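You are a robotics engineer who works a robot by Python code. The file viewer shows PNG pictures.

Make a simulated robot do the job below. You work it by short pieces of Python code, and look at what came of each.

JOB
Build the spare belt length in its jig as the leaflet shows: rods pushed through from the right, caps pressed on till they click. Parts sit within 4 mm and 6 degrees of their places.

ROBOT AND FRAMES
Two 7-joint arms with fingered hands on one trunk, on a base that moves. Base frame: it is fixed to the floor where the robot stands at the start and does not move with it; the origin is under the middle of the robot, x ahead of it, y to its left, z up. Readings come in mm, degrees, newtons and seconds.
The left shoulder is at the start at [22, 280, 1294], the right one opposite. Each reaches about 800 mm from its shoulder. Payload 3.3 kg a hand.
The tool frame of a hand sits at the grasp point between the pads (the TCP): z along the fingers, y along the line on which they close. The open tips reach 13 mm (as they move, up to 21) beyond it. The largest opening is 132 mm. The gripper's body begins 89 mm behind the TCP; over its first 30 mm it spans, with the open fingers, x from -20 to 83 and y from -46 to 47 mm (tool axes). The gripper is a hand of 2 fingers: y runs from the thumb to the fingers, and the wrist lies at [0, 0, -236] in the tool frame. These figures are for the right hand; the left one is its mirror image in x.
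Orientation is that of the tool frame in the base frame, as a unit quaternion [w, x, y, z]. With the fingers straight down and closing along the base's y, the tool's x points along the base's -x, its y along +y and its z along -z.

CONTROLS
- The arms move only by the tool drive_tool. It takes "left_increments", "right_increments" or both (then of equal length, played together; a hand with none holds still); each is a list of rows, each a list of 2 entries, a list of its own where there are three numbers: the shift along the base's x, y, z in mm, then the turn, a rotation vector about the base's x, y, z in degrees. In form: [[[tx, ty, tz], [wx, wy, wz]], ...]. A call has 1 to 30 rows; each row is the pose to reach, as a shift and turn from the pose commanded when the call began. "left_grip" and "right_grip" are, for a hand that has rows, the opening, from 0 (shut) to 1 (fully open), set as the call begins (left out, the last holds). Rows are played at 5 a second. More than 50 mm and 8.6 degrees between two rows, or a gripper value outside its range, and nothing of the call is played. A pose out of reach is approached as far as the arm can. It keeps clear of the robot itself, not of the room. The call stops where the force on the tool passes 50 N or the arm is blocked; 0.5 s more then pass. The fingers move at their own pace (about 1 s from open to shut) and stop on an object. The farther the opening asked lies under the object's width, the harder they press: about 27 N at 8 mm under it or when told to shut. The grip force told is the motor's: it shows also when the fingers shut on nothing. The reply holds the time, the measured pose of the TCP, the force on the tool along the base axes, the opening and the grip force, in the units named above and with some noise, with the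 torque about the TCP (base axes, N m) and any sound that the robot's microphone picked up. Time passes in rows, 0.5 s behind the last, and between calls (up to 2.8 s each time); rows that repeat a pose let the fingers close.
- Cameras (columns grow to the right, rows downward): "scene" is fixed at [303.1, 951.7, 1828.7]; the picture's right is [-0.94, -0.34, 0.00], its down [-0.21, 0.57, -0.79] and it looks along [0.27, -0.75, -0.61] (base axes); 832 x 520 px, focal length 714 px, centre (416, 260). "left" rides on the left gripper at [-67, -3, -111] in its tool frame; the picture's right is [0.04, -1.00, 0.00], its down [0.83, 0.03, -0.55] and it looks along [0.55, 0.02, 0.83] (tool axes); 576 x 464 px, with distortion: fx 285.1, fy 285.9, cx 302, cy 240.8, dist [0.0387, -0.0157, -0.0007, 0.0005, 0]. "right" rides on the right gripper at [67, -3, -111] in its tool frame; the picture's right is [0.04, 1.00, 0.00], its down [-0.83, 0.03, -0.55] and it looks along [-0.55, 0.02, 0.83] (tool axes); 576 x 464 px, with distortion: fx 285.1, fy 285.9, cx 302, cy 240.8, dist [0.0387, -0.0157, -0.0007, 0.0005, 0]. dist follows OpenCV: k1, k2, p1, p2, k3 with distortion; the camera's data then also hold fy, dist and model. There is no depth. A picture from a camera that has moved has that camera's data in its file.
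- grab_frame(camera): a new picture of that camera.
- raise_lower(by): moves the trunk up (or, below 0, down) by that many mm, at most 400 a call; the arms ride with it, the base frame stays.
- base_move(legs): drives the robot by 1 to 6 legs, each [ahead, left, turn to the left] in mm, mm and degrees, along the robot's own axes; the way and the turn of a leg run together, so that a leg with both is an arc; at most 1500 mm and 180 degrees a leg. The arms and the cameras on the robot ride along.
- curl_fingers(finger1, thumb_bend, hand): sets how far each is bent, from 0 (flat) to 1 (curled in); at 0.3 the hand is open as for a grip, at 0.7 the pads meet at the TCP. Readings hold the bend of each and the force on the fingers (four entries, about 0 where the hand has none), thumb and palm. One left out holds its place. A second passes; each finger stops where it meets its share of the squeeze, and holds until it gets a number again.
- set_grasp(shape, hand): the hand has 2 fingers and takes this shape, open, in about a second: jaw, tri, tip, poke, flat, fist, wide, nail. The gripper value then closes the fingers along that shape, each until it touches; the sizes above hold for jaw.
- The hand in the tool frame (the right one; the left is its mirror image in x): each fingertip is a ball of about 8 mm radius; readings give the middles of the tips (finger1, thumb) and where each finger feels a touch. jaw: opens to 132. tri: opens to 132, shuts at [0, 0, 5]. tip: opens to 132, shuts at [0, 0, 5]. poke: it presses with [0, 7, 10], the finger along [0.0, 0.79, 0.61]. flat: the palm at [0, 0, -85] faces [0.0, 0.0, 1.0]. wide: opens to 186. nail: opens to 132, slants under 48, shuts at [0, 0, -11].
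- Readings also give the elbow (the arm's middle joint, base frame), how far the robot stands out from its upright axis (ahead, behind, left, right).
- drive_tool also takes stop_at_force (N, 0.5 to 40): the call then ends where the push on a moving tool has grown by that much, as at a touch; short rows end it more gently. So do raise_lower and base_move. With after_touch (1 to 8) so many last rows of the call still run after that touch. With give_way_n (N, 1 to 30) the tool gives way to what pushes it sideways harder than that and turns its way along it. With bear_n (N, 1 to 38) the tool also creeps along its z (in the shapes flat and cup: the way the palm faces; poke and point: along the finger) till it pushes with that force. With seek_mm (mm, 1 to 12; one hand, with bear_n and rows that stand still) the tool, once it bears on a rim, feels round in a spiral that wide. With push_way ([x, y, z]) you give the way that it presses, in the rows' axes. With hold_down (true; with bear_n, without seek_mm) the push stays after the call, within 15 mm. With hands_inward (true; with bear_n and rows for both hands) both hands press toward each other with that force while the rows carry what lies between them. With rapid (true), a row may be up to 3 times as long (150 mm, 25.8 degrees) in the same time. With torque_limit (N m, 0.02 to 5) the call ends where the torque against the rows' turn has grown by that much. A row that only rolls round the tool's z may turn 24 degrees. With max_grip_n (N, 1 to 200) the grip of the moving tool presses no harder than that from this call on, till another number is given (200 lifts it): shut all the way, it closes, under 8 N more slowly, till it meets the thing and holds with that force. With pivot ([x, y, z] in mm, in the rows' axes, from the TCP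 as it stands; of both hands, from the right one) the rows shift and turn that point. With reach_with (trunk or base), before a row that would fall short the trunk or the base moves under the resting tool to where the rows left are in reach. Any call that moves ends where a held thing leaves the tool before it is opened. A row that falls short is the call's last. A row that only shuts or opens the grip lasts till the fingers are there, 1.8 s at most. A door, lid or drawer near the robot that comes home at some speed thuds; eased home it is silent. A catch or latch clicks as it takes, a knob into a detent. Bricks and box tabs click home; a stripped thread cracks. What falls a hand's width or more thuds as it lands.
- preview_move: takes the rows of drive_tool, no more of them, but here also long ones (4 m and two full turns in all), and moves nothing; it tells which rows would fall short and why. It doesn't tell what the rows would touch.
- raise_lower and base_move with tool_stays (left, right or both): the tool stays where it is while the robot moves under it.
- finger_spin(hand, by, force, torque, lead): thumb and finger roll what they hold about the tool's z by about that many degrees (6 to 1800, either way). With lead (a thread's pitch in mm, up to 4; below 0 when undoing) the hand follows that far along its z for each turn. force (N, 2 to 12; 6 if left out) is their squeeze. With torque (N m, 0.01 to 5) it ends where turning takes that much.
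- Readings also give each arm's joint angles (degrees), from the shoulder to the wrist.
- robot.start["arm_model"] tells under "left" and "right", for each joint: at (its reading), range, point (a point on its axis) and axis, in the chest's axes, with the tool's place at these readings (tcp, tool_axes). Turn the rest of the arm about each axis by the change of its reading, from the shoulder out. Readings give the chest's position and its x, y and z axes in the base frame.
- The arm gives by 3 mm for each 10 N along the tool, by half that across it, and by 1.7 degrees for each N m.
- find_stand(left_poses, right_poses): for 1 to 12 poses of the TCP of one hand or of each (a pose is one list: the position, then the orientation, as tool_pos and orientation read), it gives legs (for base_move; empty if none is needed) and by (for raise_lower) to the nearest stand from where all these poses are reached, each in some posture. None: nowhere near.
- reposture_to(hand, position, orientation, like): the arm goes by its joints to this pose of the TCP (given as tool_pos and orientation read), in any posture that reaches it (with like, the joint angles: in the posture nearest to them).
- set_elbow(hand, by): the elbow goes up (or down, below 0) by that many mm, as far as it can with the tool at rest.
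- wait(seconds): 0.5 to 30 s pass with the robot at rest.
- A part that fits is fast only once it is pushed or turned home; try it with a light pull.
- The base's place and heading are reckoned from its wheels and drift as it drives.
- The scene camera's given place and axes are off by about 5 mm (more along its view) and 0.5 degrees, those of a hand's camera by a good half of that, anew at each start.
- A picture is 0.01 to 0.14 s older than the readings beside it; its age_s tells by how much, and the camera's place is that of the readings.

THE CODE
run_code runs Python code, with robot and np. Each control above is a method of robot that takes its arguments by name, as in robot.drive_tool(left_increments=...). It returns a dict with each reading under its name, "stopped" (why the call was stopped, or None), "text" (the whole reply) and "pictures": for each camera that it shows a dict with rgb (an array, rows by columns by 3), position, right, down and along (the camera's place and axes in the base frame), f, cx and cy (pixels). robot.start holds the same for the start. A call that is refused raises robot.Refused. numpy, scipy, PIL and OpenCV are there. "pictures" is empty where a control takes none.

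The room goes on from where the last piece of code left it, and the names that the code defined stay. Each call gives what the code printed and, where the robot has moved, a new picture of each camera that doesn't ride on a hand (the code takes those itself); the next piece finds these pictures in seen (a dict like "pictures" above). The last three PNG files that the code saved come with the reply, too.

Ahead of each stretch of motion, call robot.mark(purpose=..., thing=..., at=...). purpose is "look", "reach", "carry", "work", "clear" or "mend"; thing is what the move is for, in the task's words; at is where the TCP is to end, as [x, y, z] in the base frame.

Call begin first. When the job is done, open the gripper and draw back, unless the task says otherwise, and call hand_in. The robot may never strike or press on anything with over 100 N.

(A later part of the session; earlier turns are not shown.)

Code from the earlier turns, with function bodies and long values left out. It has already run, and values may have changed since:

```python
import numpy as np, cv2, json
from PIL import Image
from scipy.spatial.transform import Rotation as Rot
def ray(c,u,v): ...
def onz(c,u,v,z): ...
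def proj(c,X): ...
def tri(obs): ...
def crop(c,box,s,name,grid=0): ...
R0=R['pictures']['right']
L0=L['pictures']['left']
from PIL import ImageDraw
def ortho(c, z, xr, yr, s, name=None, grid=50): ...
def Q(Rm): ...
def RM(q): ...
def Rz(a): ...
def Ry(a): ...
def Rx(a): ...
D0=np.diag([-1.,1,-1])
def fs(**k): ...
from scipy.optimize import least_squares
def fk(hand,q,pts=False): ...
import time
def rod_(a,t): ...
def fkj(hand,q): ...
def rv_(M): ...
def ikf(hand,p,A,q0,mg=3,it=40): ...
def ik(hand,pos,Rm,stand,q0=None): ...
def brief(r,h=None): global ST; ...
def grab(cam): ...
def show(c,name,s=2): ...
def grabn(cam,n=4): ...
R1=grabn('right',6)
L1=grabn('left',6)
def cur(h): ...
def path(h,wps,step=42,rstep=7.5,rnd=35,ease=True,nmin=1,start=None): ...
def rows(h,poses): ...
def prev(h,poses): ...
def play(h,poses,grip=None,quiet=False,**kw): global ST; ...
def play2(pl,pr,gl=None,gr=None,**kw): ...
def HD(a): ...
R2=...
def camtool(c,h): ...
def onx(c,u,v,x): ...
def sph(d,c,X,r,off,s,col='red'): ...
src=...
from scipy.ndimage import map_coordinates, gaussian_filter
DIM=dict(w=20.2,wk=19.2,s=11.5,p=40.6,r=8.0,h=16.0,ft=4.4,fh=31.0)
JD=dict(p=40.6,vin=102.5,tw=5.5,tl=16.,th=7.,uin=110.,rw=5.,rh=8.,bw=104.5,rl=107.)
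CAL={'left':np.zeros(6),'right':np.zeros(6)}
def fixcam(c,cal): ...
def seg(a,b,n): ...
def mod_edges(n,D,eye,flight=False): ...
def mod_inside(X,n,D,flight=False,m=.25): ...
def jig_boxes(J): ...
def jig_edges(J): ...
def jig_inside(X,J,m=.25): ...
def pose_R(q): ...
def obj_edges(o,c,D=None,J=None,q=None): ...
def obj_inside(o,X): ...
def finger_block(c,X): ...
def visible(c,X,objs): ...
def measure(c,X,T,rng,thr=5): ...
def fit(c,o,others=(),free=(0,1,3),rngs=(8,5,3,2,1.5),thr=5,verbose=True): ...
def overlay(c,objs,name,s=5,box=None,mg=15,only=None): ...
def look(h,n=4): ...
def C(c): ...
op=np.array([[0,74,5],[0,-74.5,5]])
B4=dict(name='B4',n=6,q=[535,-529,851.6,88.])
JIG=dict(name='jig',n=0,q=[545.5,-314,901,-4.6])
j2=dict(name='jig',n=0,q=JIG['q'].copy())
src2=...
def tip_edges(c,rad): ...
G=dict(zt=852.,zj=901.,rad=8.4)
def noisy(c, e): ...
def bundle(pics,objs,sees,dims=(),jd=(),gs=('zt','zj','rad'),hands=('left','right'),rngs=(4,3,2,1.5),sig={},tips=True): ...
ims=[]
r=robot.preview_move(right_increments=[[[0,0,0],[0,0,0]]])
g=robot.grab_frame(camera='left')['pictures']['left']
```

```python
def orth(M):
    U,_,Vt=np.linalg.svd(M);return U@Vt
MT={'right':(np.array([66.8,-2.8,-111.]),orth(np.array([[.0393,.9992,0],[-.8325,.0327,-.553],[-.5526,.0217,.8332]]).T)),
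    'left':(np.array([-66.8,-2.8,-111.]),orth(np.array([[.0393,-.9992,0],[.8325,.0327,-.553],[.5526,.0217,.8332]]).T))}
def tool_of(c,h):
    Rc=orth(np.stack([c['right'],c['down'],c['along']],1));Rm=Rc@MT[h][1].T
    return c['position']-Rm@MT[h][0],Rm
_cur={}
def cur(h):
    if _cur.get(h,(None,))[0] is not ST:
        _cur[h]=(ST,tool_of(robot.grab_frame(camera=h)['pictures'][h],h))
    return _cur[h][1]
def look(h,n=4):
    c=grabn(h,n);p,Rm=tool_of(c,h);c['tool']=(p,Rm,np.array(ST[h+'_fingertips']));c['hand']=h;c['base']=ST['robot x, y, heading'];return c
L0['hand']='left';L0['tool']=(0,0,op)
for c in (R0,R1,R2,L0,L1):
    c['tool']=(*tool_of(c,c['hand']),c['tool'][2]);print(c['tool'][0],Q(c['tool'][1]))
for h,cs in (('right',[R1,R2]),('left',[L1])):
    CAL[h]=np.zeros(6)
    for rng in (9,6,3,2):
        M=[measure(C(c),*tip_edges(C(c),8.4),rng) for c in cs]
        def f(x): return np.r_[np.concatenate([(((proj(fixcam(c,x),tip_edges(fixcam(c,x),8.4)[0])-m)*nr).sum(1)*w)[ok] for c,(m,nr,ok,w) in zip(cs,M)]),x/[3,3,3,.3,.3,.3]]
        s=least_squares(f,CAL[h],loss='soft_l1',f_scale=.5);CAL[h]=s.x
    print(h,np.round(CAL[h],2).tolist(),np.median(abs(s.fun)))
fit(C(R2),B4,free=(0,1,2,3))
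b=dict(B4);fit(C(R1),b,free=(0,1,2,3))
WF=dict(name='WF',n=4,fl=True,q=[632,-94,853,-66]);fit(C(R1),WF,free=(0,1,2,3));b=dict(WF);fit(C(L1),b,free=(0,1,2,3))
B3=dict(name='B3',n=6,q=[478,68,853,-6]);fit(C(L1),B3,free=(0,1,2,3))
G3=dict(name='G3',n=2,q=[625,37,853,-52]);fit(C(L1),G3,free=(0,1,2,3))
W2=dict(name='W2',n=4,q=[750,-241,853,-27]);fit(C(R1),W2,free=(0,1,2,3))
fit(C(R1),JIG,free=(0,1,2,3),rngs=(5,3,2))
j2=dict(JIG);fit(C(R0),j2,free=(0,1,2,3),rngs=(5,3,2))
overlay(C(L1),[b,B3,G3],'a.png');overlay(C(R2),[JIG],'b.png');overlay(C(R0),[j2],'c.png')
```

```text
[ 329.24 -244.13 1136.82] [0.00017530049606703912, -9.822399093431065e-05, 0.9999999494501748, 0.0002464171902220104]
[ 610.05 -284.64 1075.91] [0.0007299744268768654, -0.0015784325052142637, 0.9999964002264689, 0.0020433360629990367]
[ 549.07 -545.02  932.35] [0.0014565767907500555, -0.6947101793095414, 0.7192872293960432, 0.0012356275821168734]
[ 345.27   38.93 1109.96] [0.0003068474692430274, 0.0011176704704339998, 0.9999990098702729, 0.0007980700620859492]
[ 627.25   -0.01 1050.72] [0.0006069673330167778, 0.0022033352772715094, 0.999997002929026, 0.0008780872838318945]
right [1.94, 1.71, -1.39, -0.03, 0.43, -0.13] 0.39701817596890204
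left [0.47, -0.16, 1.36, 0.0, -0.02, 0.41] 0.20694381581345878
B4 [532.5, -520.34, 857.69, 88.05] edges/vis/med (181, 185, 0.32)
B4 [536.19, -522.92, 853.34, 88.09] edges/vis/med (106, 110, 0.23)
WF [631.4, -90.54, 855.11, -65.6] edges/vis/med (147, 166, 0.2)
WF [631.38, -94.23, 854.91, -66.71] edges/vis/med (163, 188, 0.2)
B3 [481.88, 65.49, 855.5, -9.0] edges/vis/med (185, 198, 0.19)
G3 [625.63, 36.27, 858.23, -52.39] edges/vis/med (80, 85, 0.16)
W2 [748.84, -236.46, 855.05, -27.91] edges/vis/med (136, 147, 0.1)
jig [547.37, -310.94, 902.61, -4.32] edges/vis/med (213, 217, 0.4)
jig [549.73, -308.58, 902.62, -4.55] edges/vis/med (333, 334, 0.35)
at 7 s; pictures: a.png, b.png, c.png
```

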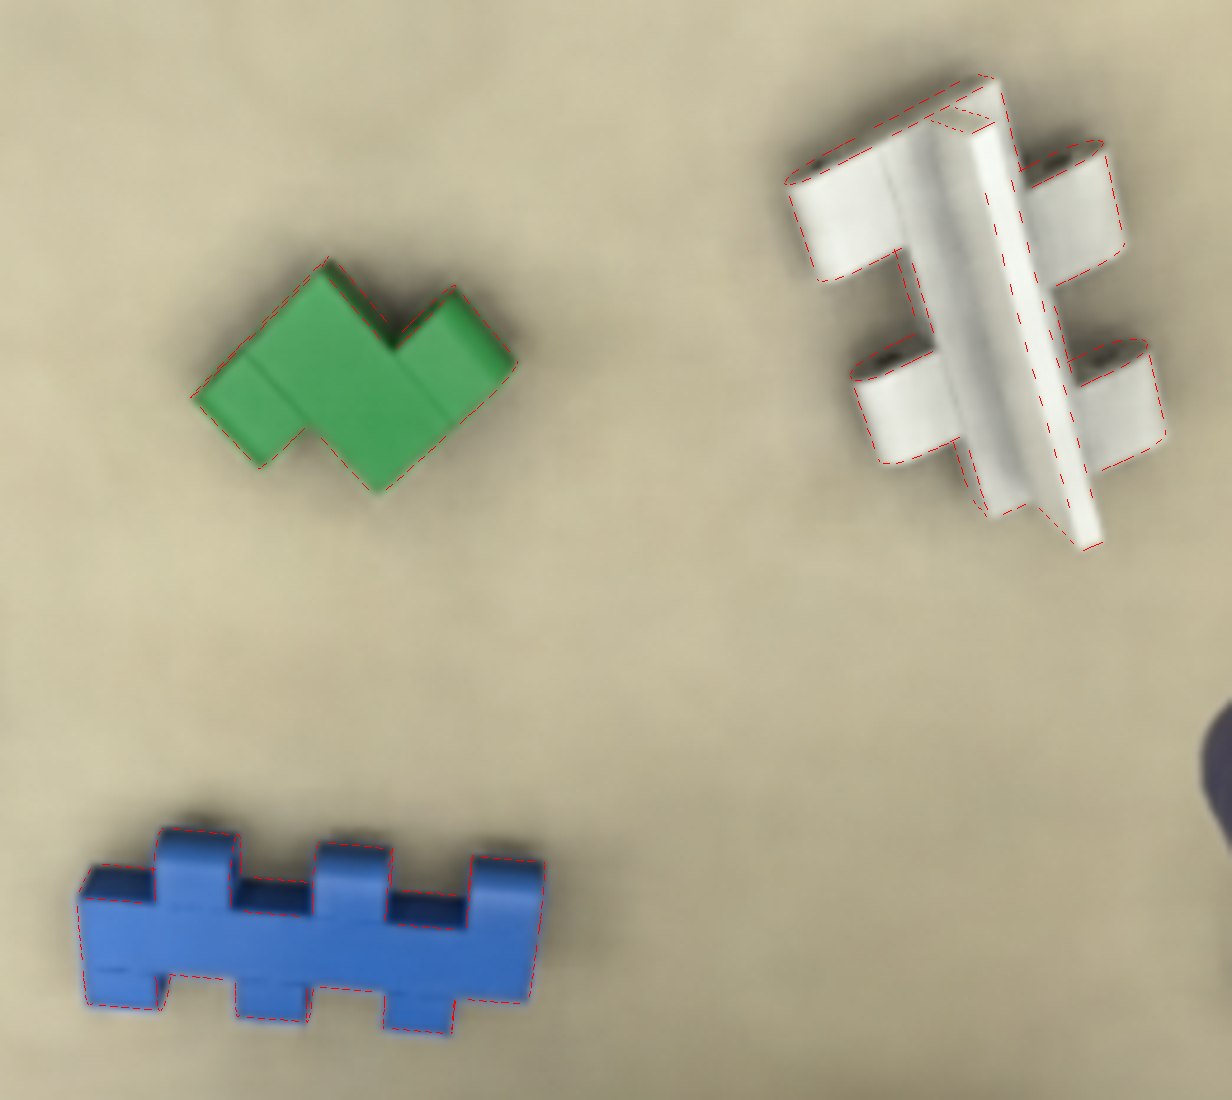

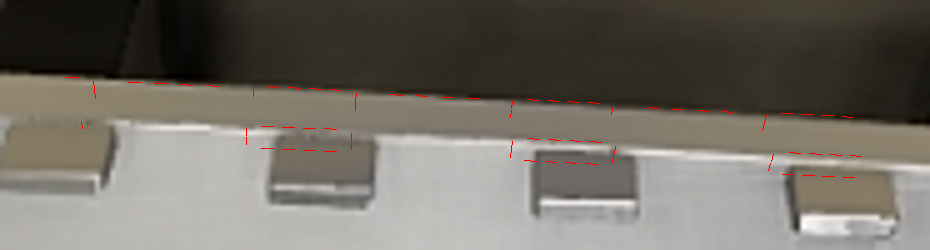

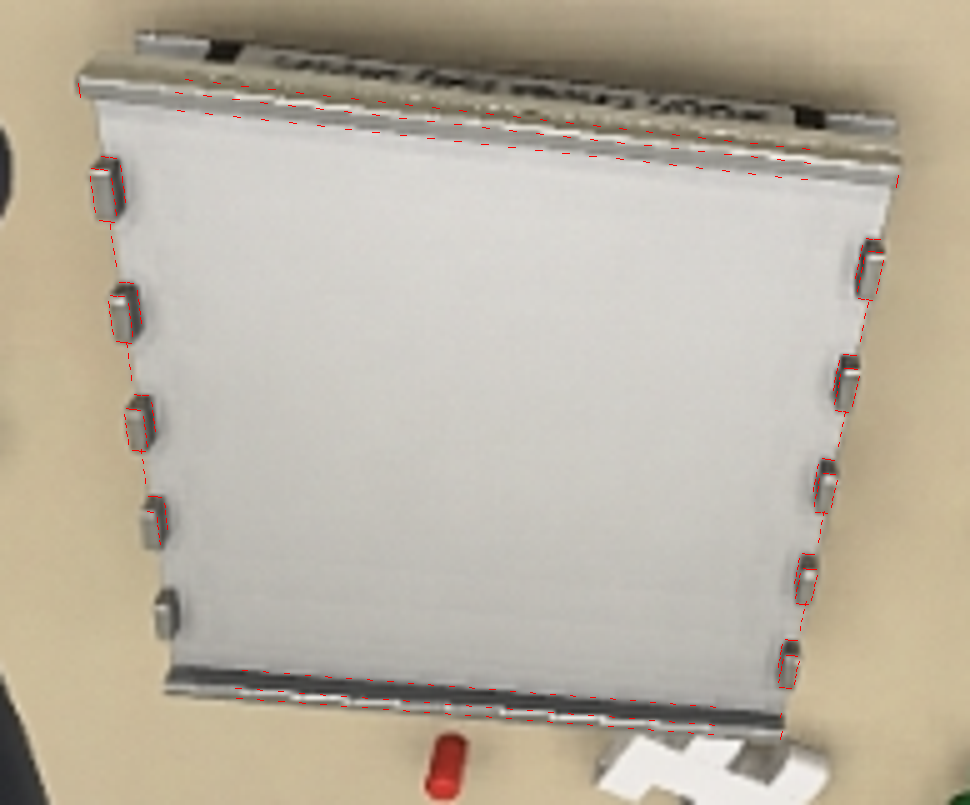

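```python
R2['e']=np.array([3.7,-2.6,-4.3,0,0,0]);R1['e']=np.zeros(6);L1['e']=np.array([0,3.,0,0,0,0]);R0['e']=np.array([-2.4,-2.4,0,0,0,0])
B4['q']=np.array([536.2,-522.9,853.3,88.1]);G['zt']=854.;G['zj']=902.6
overlay(noisy(C(R2),R2['e']),[JIG],'a.png')
t0=time.time()
big=np.array([2,2,2,.4,.4,.4])
bundle([R1,R2,L1,R0],[B4,JIG,WF,B3,G3,W2],[[B4,JIG,WF,W2],[B4,JIG],[WF,B3,G3],[JIG]],dims=('w','wk','s','p','h','ft','fh'),jd=('p','vin','tw','tl','th','uin','rw','rh','bw','rl'),rngs=(4,2.5,1.5),sig={3:np.array([5,5,.5,.1,.1,.4])})
print(time.time()-t0)
overlay(noisy(C(R2),R2['e']),[JIG,B4],'b.png');overlay(noisy(C(R1),R1['e']),[JIG,B4,W2,WF],'c.png')
```

```text
0 B4 106 0.17 | 0 jig 220 0.19 | 0 WF 148 0.19 | 0 W2 133 0.1 | 0 tips 30 0.15 | 1 B4 180 0.23 | 1 jig 60 0.38 | 1 tips 30 0.33 | 2 WF 162 0.18 | 2 B3 184 0.17 | 2 G3 82 0.16 | 2 tips 30 0.19 | 3 jig 336 0.29 | 3 tips 30 0.25 | 
{'left': [-0.3, -0.57, 1.08, -0.28, 0.24, 0.44], 'right': [3.12, 2.42, -2.01, 0.17, -0.02, -0.05]}
{'w': 20.02, 'wk': 18.94, 's': 11.28, 'p': 41.36, 'r': 7.82, 'h': 15.64, 'ft': 4.46, 'fh': 29.72}
{'p': 39.97, 'vin': 100.9, 'tw': 4.79, 'tl': 14.95, 'th': 8.58, 'uin': 109.46, 'rw': 0.41, 'rh': 7.09, 'bw': 105.33, 'rl': 106.4}
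{'zt': 859.3, 'zj': 908.02, 'rad': 8.22}
B4 [533.34, -521.24, 859.3, 87.68]
jig [545.51, -310.76, 908.02, -4.77]
WF [631.08, -93.72, 859.3, -66.5]
B3 [482.34, 63.94, 859.3, -9.08]
G3 [624.41, 35.53, 859.3, -52.48]
W2 [745.94, -239.08, 859.3, -28.24]
[-0.15, -0.02, 0.44, 0.01, -0.01, -0.17]
[0.32, 0.04, -0.43, -0.03, 0.0, 0.02]
[-0.2, -0.01, 0.1, -0.01, 0.02, 0.02]
[2.26, -0.74, -0.1, 0.01, 0.0, -0.07]
54.327452421188354
at 7 s; pictures: a.png, b.png, c.png
```

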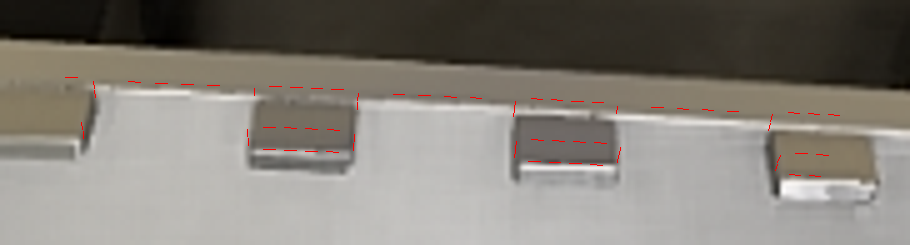

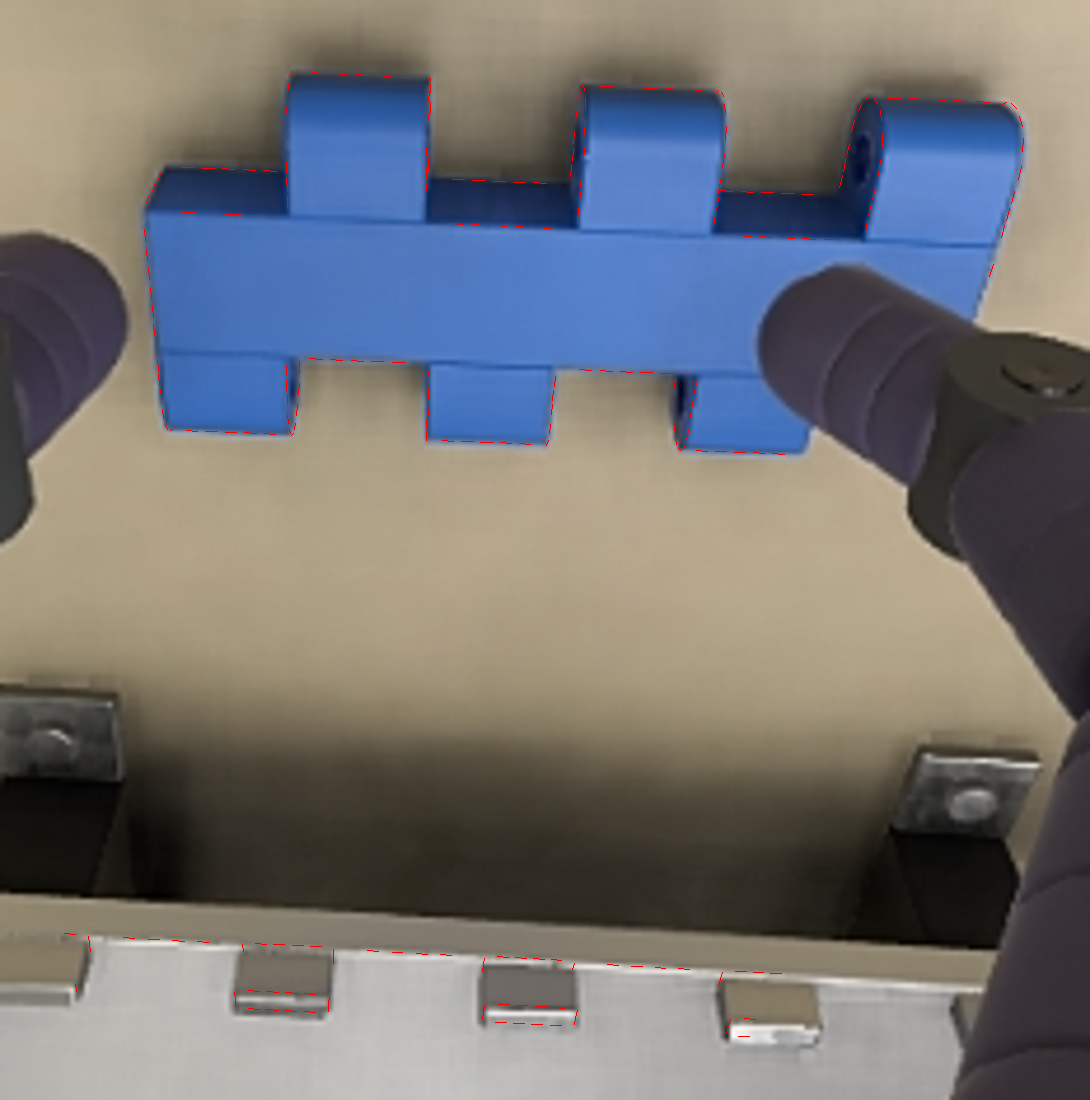

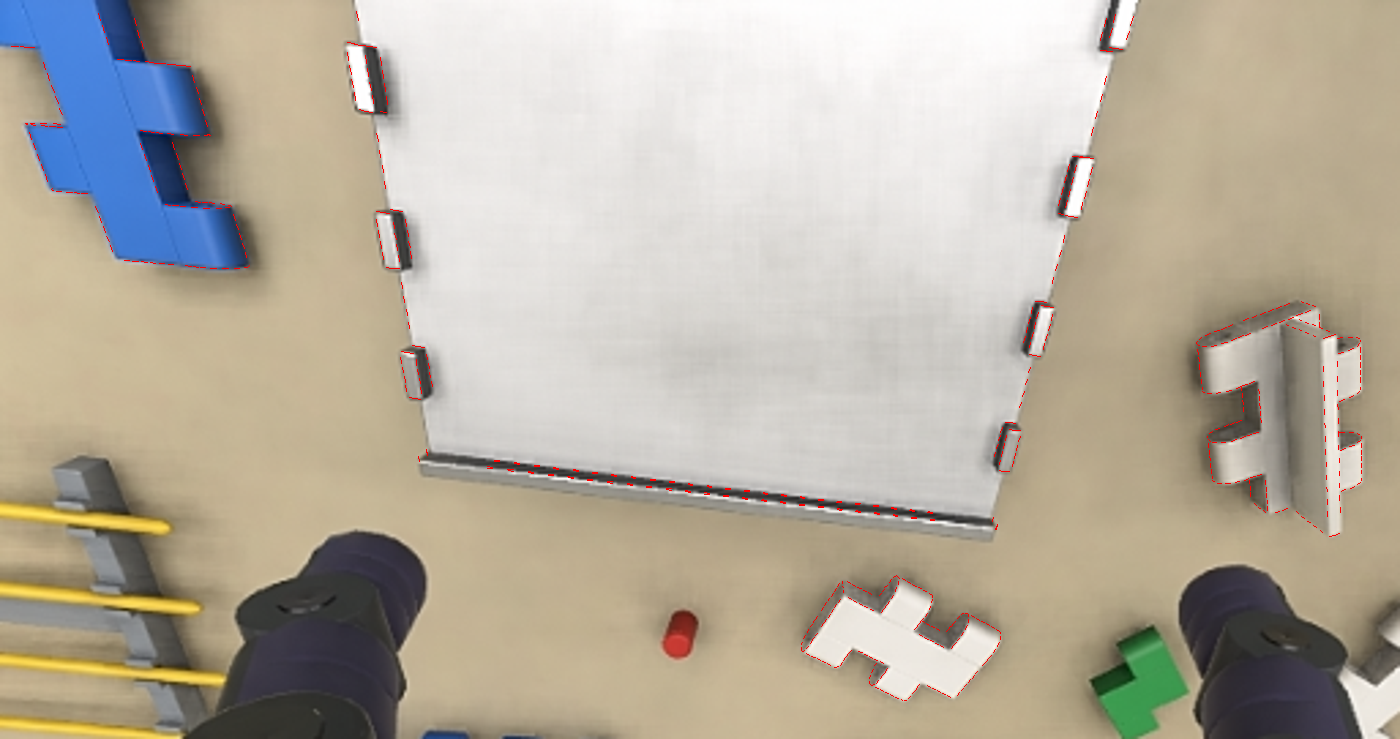

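```python
JD.update(p=40.,rw=5.,rh=8.,uin=109.3,vin=101.,tw=4.8,tl=15.,th=8.5,bw=105.5,rl=106.)
DIM.update(w=20.,h=15.8,r=7.9,p=41.2)
def grasp_pose(o,v,u=-21.5,z=11.,flip=False,tilt=0,hand='right'):
    Rm=pose_R(o['q']);A=Ry(-tilt)@(Rz(180) if flip else np.eye(3))@D0
    c=np.array(o['q'][:3])+Rm@np.array([u,v,z]);A=Rm@A
    return c-A@np.array([0,-.4,5.]),A
gp,gR=grasp_pose(B4,-11.0);print(gp,cur('right')[0])
pp=path('right',[(gp+[0,0,17],gR)],step=18)
play('right',pp)
c=look('right');print(cur('right')[0]-gp);b=dict(B4);fit(C(c),b,free=(0,1,2,3),rngs=(4,2,1.5));fit(C(c),b,rngs=(2,1.5));overlay(C(c),[b],'a.png');R3=c
```

```text
[ 543.06 -543.15  875.3 ] [ 549.07 -545.02  932.35]
stopped=None t=9.5 base=[280.6, -39.5, -0.0]
 right: pos=[545.1, -542.5, 894.0] q=[0.0, -0.695, 0.719, 0.0] F=[0.7, 0.2, -0.2] M=[-0.01, 0.01, 0.04] w=64.2 gf=0.1 j=[127.8, 84.2, -137.8, 113.5, -78.3, -1.6, -60.2]
[ 0.54 -1.39 17.95]
B4 [536.5, -517.47, 855.52, 83.66] edges/vis/med (13, 145, 0.25)
B4 [536.46, -517.45, 855.52, 83.61] edges/vis/med (13, 145, 0.27)
at 9 s; pictures: scene, a.png
```

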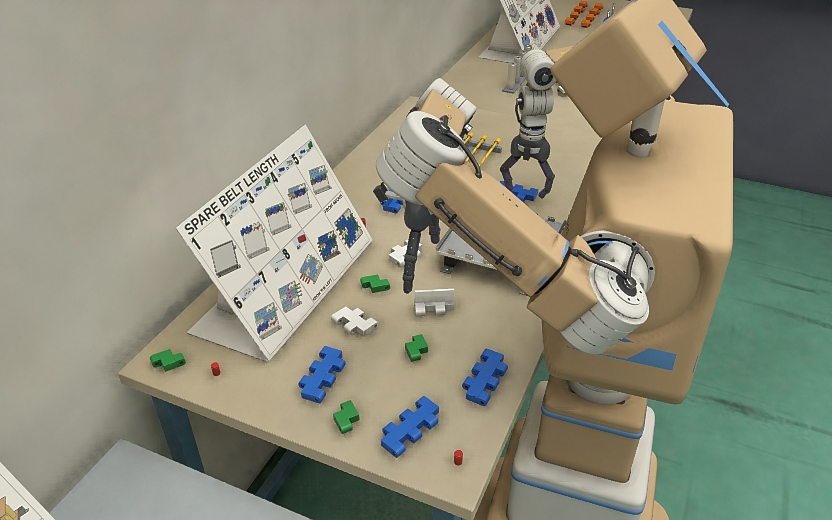

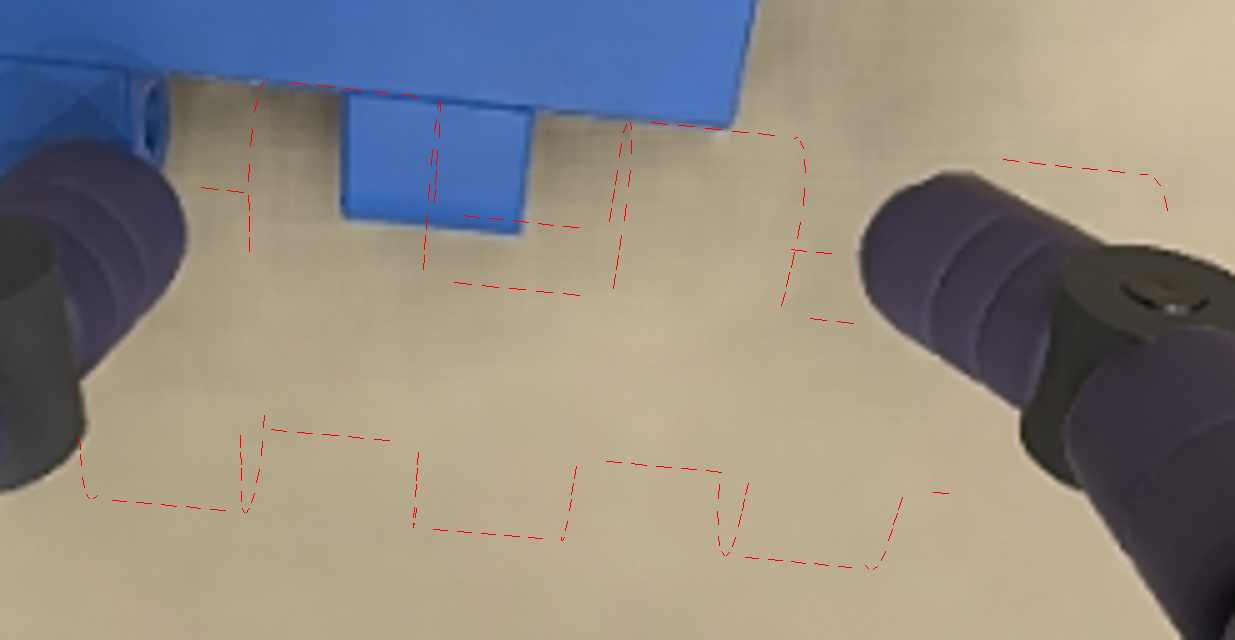

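```python
print(ST['text'])
show(R3,'a.png',2);ortho(C(R3),875,(450,680),(-660,-440),4,'b.png',20);crop(seen['scene'],(470,130,590,230),10,'c.png')
```

```text
clock: 9.5
left_tool_pos: [626.8, -0.6, 1049.8]
left_orientation: [-0.001, 0.001, 1.0, 0.001]
left_ft_force: [0.2, -0.1, -0.6]
left_moment: [-0.01, 0.03, 0.02]
left_width: 131.9
left_finger_force: 0.1
left_shape: jaw
left_bend: [0.3, 0.3]
left_finger forces: [0.1, 0.0, 0.0, 0.0, 0.1, 0.1]
left_fingertips: [[0.4, 73.6, 4.9], [-0.3, -74.9, 6.2]]
left_joint angles: [122.2, -2.3, -101.7, 92.6, -75.3, 30.5, -84.4]
left_elbow: [557.5, 204.7, 1378.0]
right_tool_pos: [545.1, -542.5, 894.0]
right_orientation: [0.0, -0.695, 0.719, 0.0]
right_ft_force: [0.7, 0.2, -0.2]
right_moment: [-0.01, 0.01, 0.04]
right_width: 64.2
right_finger_force: 0.1
right_shape: jaw
right_bend: [0.51, 0.51]
right_finger forces: [0.0, 0.0, 0.1, 0.0, 0.0, 0.0]
right_fingertips: [[-0.3, 39.8, 5.4], [-0.7, -40.5, 4.4]]
right_joint angles: [127.8, 84.2, -137.8, 113.5, -78.3, -1.6, -60.2]
right_elbow: [354.0, -608.7, 1247.1]
right joints allow a turn about the tool's z of: [230.0, -110.0]
trunk travel left (down, up): [-515.0, 246.0]
robot x, y, heading: [280.6, -39.5, -0.0]
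stands out: [436.0, 297.0, 331.0, 635.0]
chest position: [289.5, -41.5, 1232.2]
chest axes: [[0.9998, -0.0003, -0.0198], [0.0004, 1.0, 0.0023], [0.0198, -0.0023, 0.9998]]
at 9 s; pictures: a.png, b.png, c.png
```

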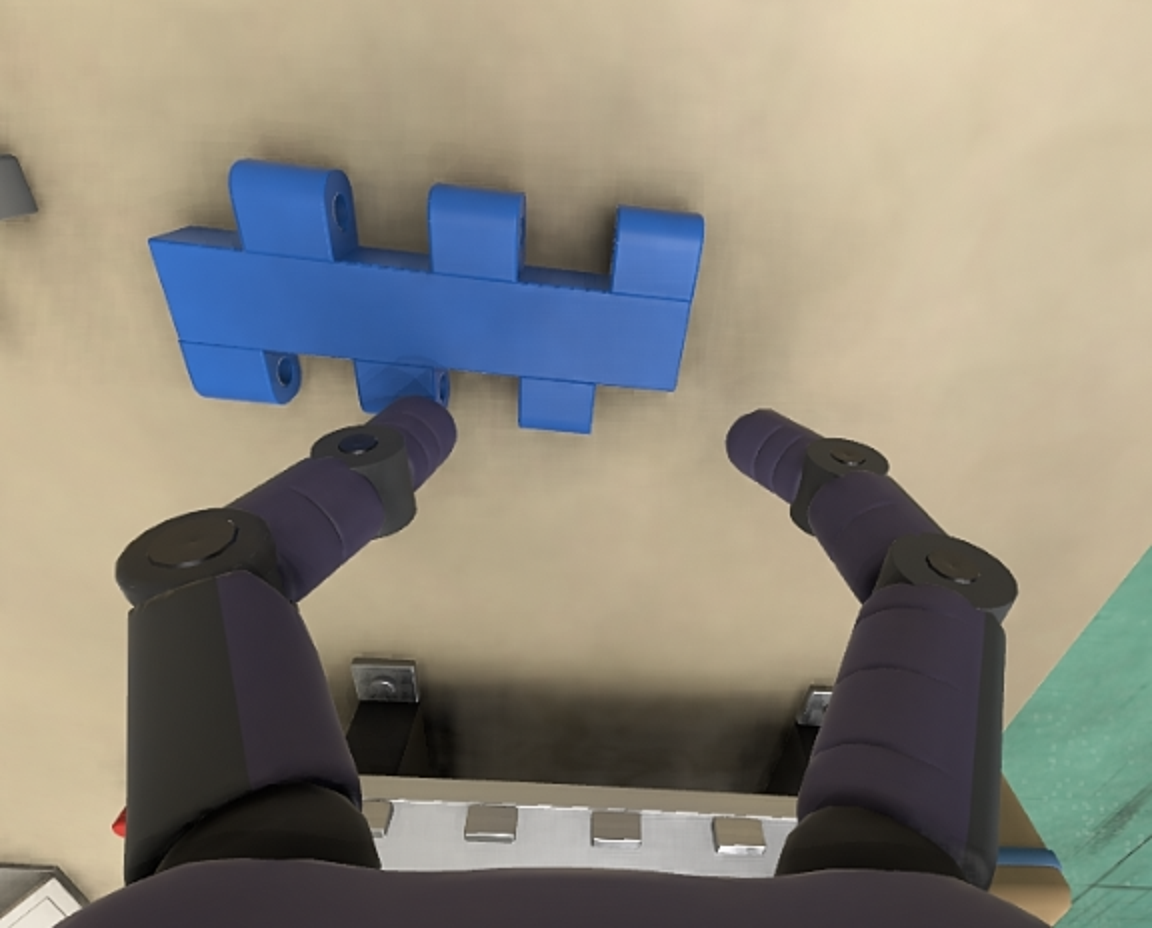

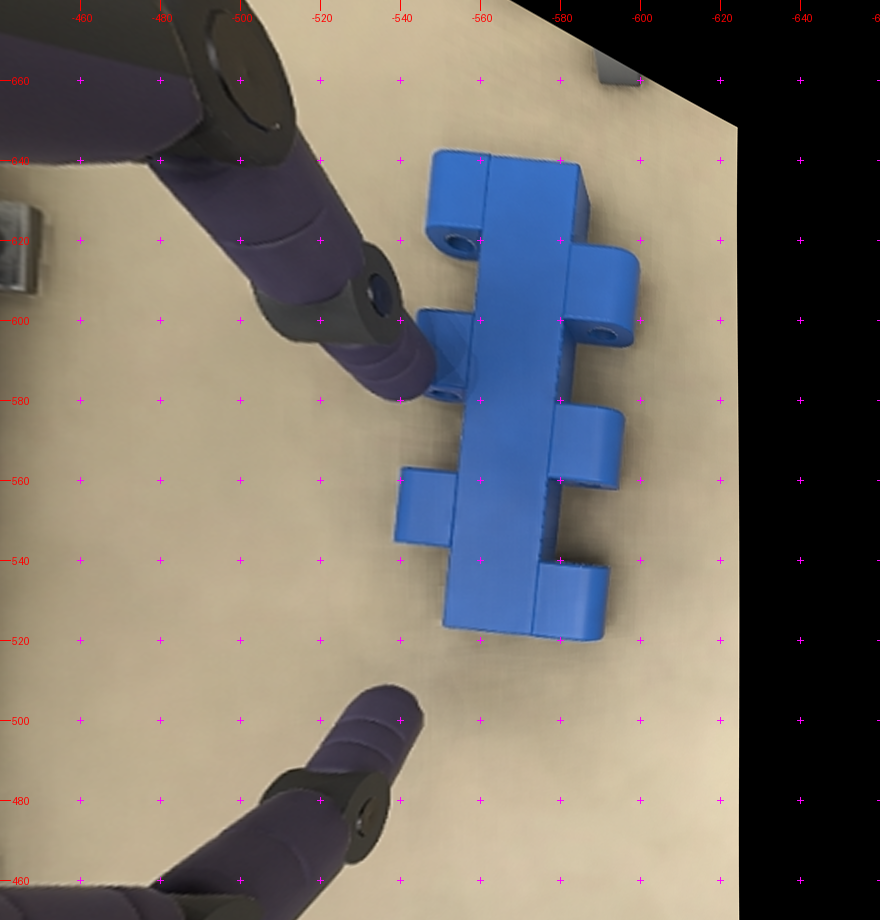

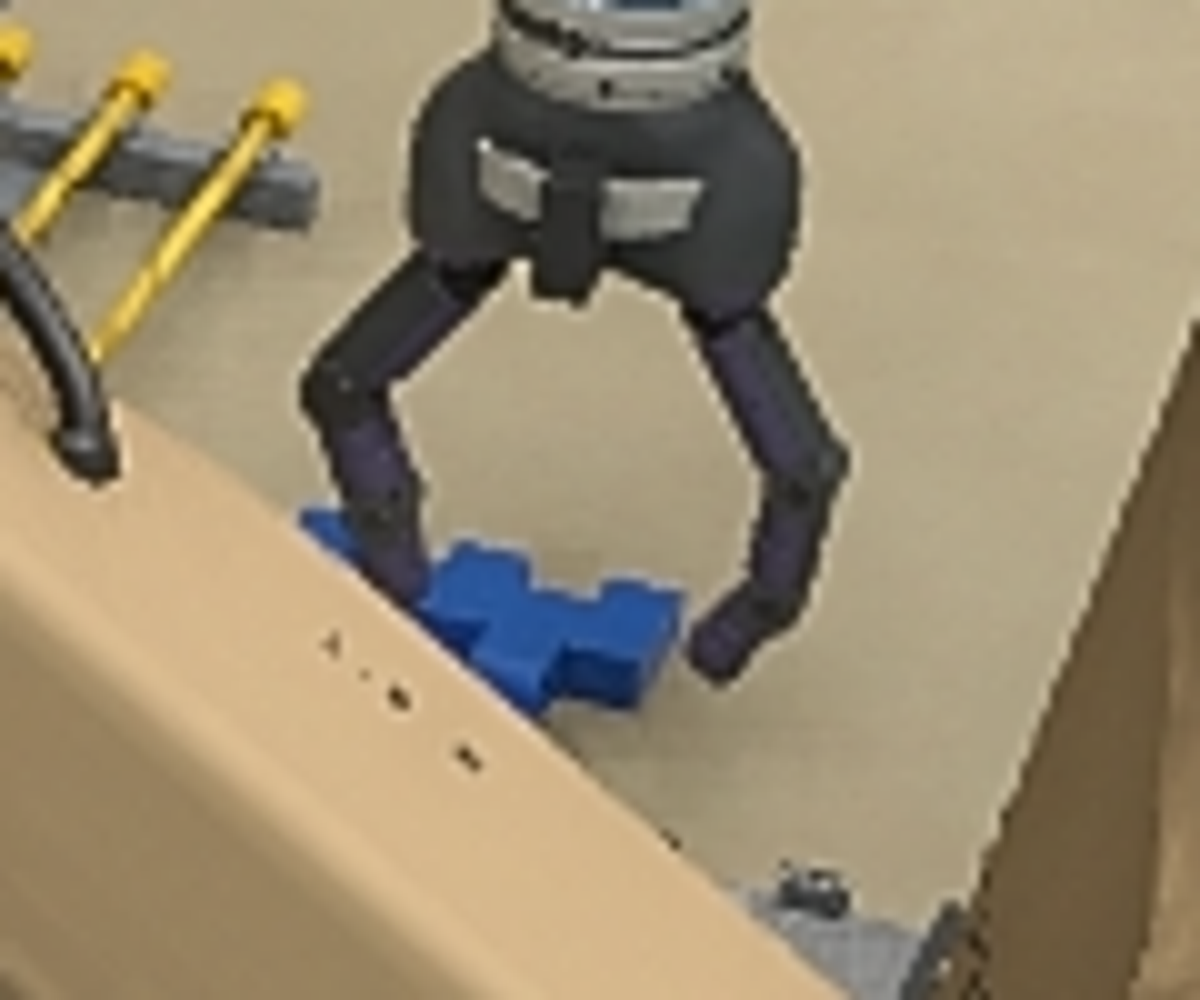

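```python
B4['q']=np.array([581,-568,859.3,84.]);fit(C(R3),B4,rngs=(10,6,3,2));b=dict(B4);fit(C(R3),b,free=(0,1,2,3),rngs=(3,2,1.5))
overlay(C(R3),[B4],'b.png')
gp,gR=grasp_pose(B4,-11.0);print(gp)
pp=path('right',[((cur('right')[0]+gp)/2+[0,0,17],gR),(gp+[0,0,17],gR)],step=25)
t=prev('right',pp+[(gp,gR)]);print(t)
if 'every row' in t and B4['fit'][0]>120:
    robot.mark(purpose='reach',thing='blue belt module',at=gp.tolist())
    play('right',pp)
    c=look('right');print(cur('right')[0]-gp);b=dict(B4);fit(C(c),b,free=(0,1,2,3),rngs=(4,2,1.5));b['q'][2]=859.3;fit(C(c),b,rngs=(3,2,1.5));overlay(C(c),[b],'a.png');R4=c
```

```text
B4 [581.17, -567.56, 859.3, 84.17] edges/vis/med (178, 182, 0.32)
B4 [581.2, -567.56, 859.19, 84.17] edges/vis/med (176, 182, 0.29)
[ 589.53 -590.03  875.3 ]
every row is in reach
right fingertips at the last pose, as now bent (base frame): [[550.0, -584.0, 871.0], [631.0, -592.0, 871.0]]
stopped=None t=10.7 base=[280.6, -39.4, -0.0]
 right: pos=[589.8, -588.6, 892.1] q=[0.0, -0.67, 0.742, 0.003] F=[-0.5, -0.8, -0.8] M=[0.0, 0.0, 0.0] w=64.3 gf=0.0 j=[118.1, 76.6, -132.7, 93.4, -73.5, 5.1, -69.0]
[ 0.15  1.55 17.56]
B4 [582.53, -566.43, 860.67, 84.27] edges/vis/med (139, 147, 0.3)
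B4 [582.51, -565.67, 859.3, 84.45] edges/vis/med (140, 148, 0.4)
at 11 s; pictures: scene, b.png, a.png
```

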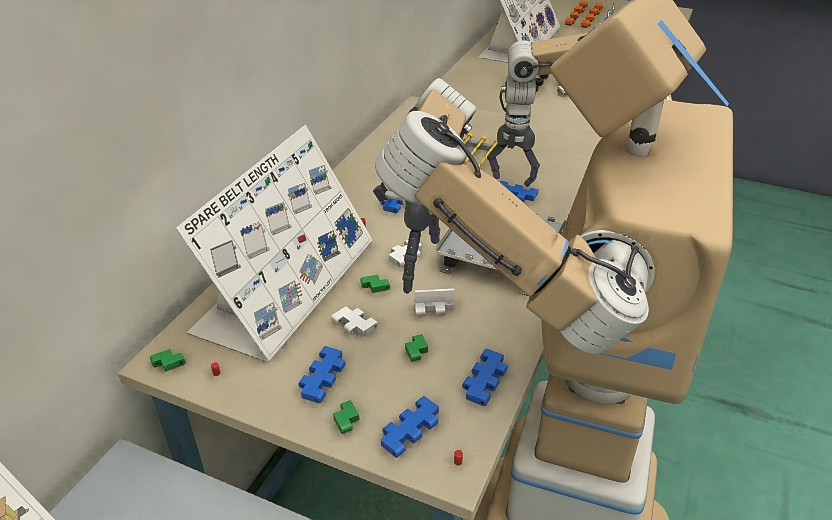

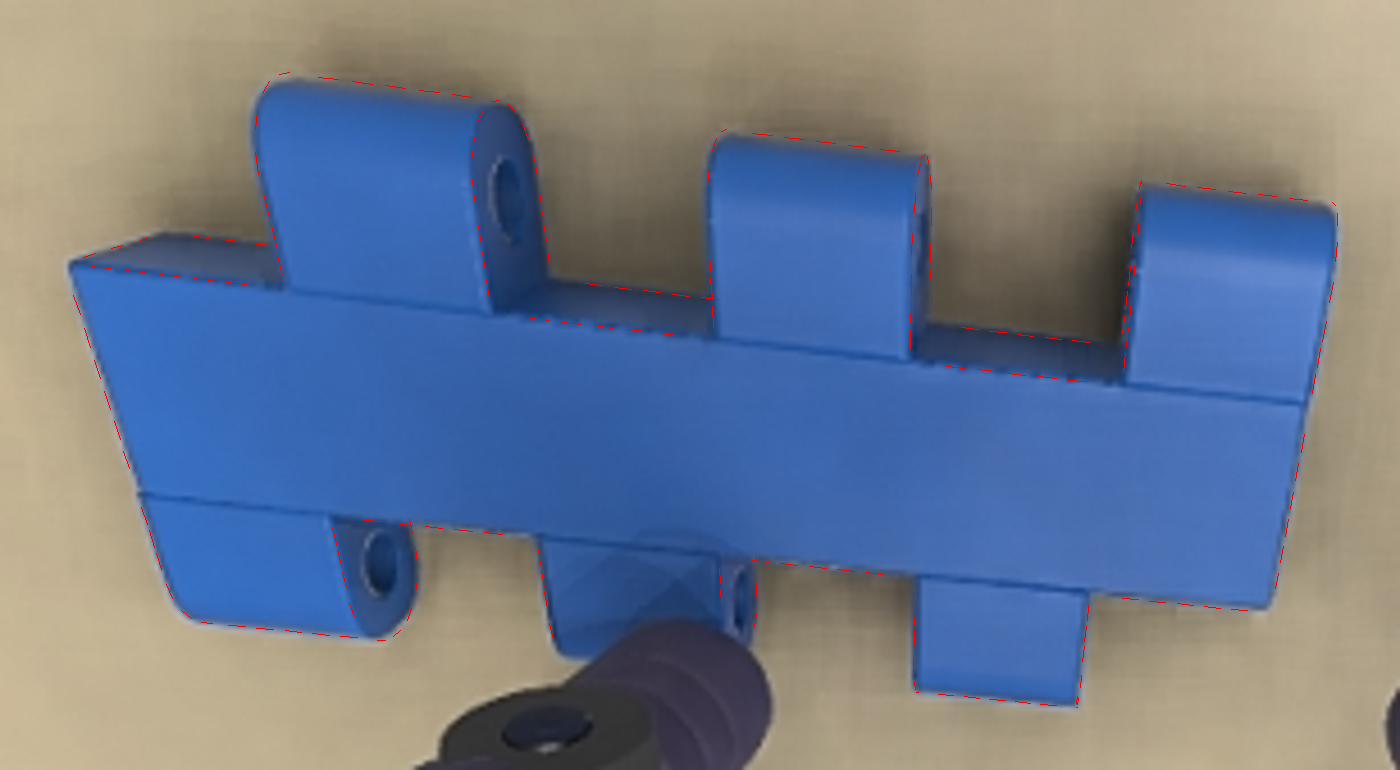

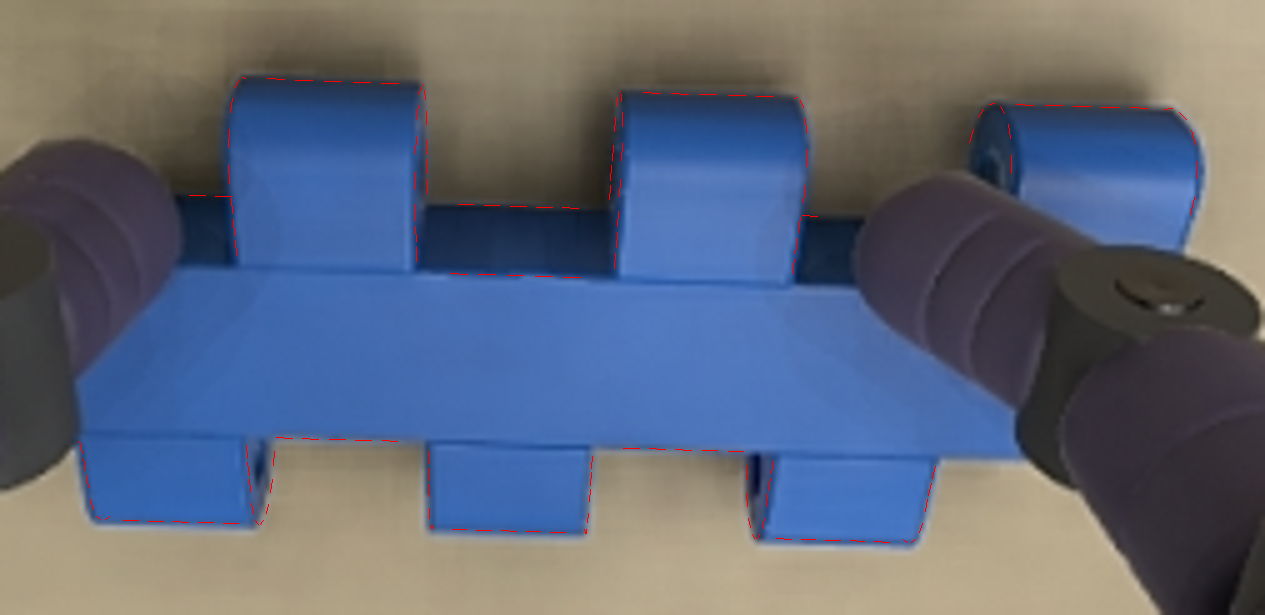

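```python
B4['q']=np.array([582.53,-566.43,860.67,84.27])
gp,gR=grasp_pose(B4,-11.0);p0=cur('right')[0];print(gp-p0)
r=play('right',[(gp+[0,0,11],gR),(gp+[0,0,5],gR),(gp,gR)],stop_at_force=5)
c=look('right');b=dict(B4);fit(C(c),b,free=(0,1,2,3),rngs=(4,2,1.5));overlay(C(c),[b],'a.png',mg=40);R5=c
def rel(o,c):
    p,Rm,_=c['tool'];return Rm.T@(np.array(o['q'][:3])-p),Rm.T@pose_R(o['q'])
print(grasp_pose(b,-11)[0]-cur('right')[0],ST['right_finger forces'])
```

```text
[  1.25  -0.4  -16.19]
stopped=None t=11.8 base=[280.6, -39.5, -0.0]
 right: pos=[591.7, -589.3, 874.9] q=[-0.001, -0.668, 0.745, -0.001] F=[0.5, 0.1, 0.5] M=[0.01, 0.01, -0.01] w=64.2 gf=0.0 j=[110.0, 76.2, -127.5, 92.0, -70.9, 3.4, -68.9]
B4 [580.33, -566.04, 859.13, 83.62] edges/vis/med (134, 139, 0.26)
[-2.07 -0.66  0.26] [0.3, 0.0, 0.0, 0.0, 0.1, 0.0]
at 12 s; pictures: scene, a.png
```

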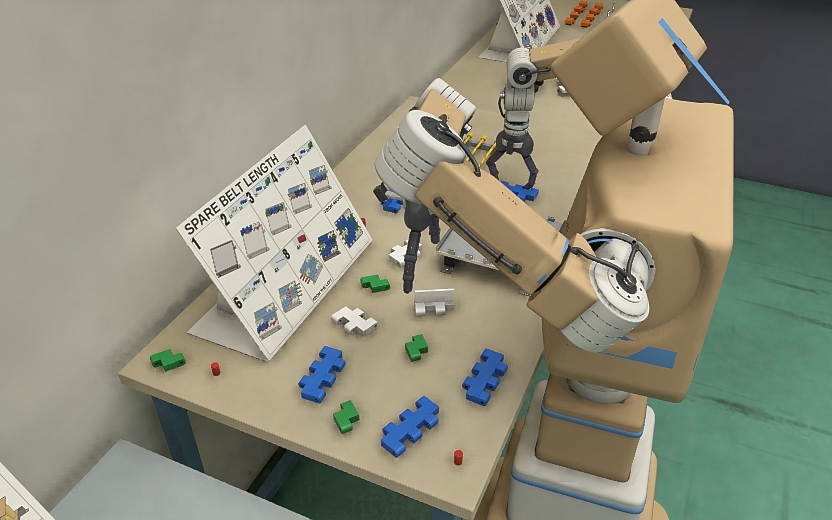

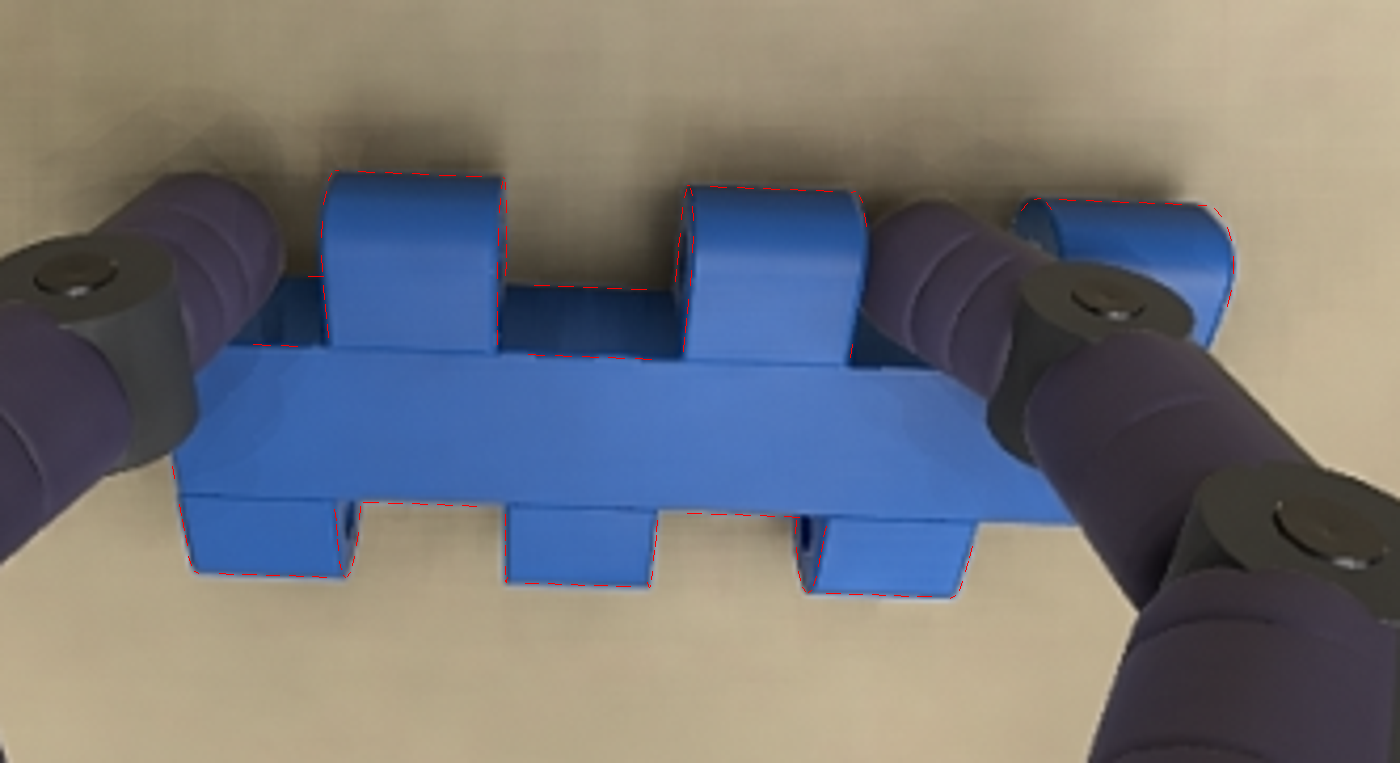

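```python
p0,R0_=cur('right')
r=play('right',[(p0+[-.8,0,0],R0_)],grip=52/132)
print(ST['right_finger forces'],ST['right_fingertips'])
c=look('right');b=dict(B4);fit(C(c),b,free=(0,1,2,3),rngs=(6,4,2,1.5));print(*rel(b,c));overlay(C(c),[b],'a.png',mg=40);R6=c;B4['q']=b['q']
```

```text
stopped=None t=13.0 base=[280.6, -39.5, -0.0]
 right: pos=[590.0, -588.8, 875.4] q=[-0.001, -0.669, 0.744, 0.0] F=[0.3, -0.4, -0.2] M=[-0.01, -0.03, 0.01] w=52.7 gf=7.2 j=[110.0, 76.5, -127.5, 92.0, -70.9, 3.4, -69.2]
[12.6, 0.0, 0.0, 0.0, 12.1, 0.1] [[0.1, 33.9, 5.8], [0.1, -34.4, 3.3]]
B4 [581.93, -567.48, 860.36, 84.08] edges/vis/med (120, 124, 0.31)
[-20.96  10.66  14.85] [[-1.  0.  0.]
 [ 0.  1.  0.]
 [-0.  0. -1.]]
at 13 s; pictures: scene, a.png
```

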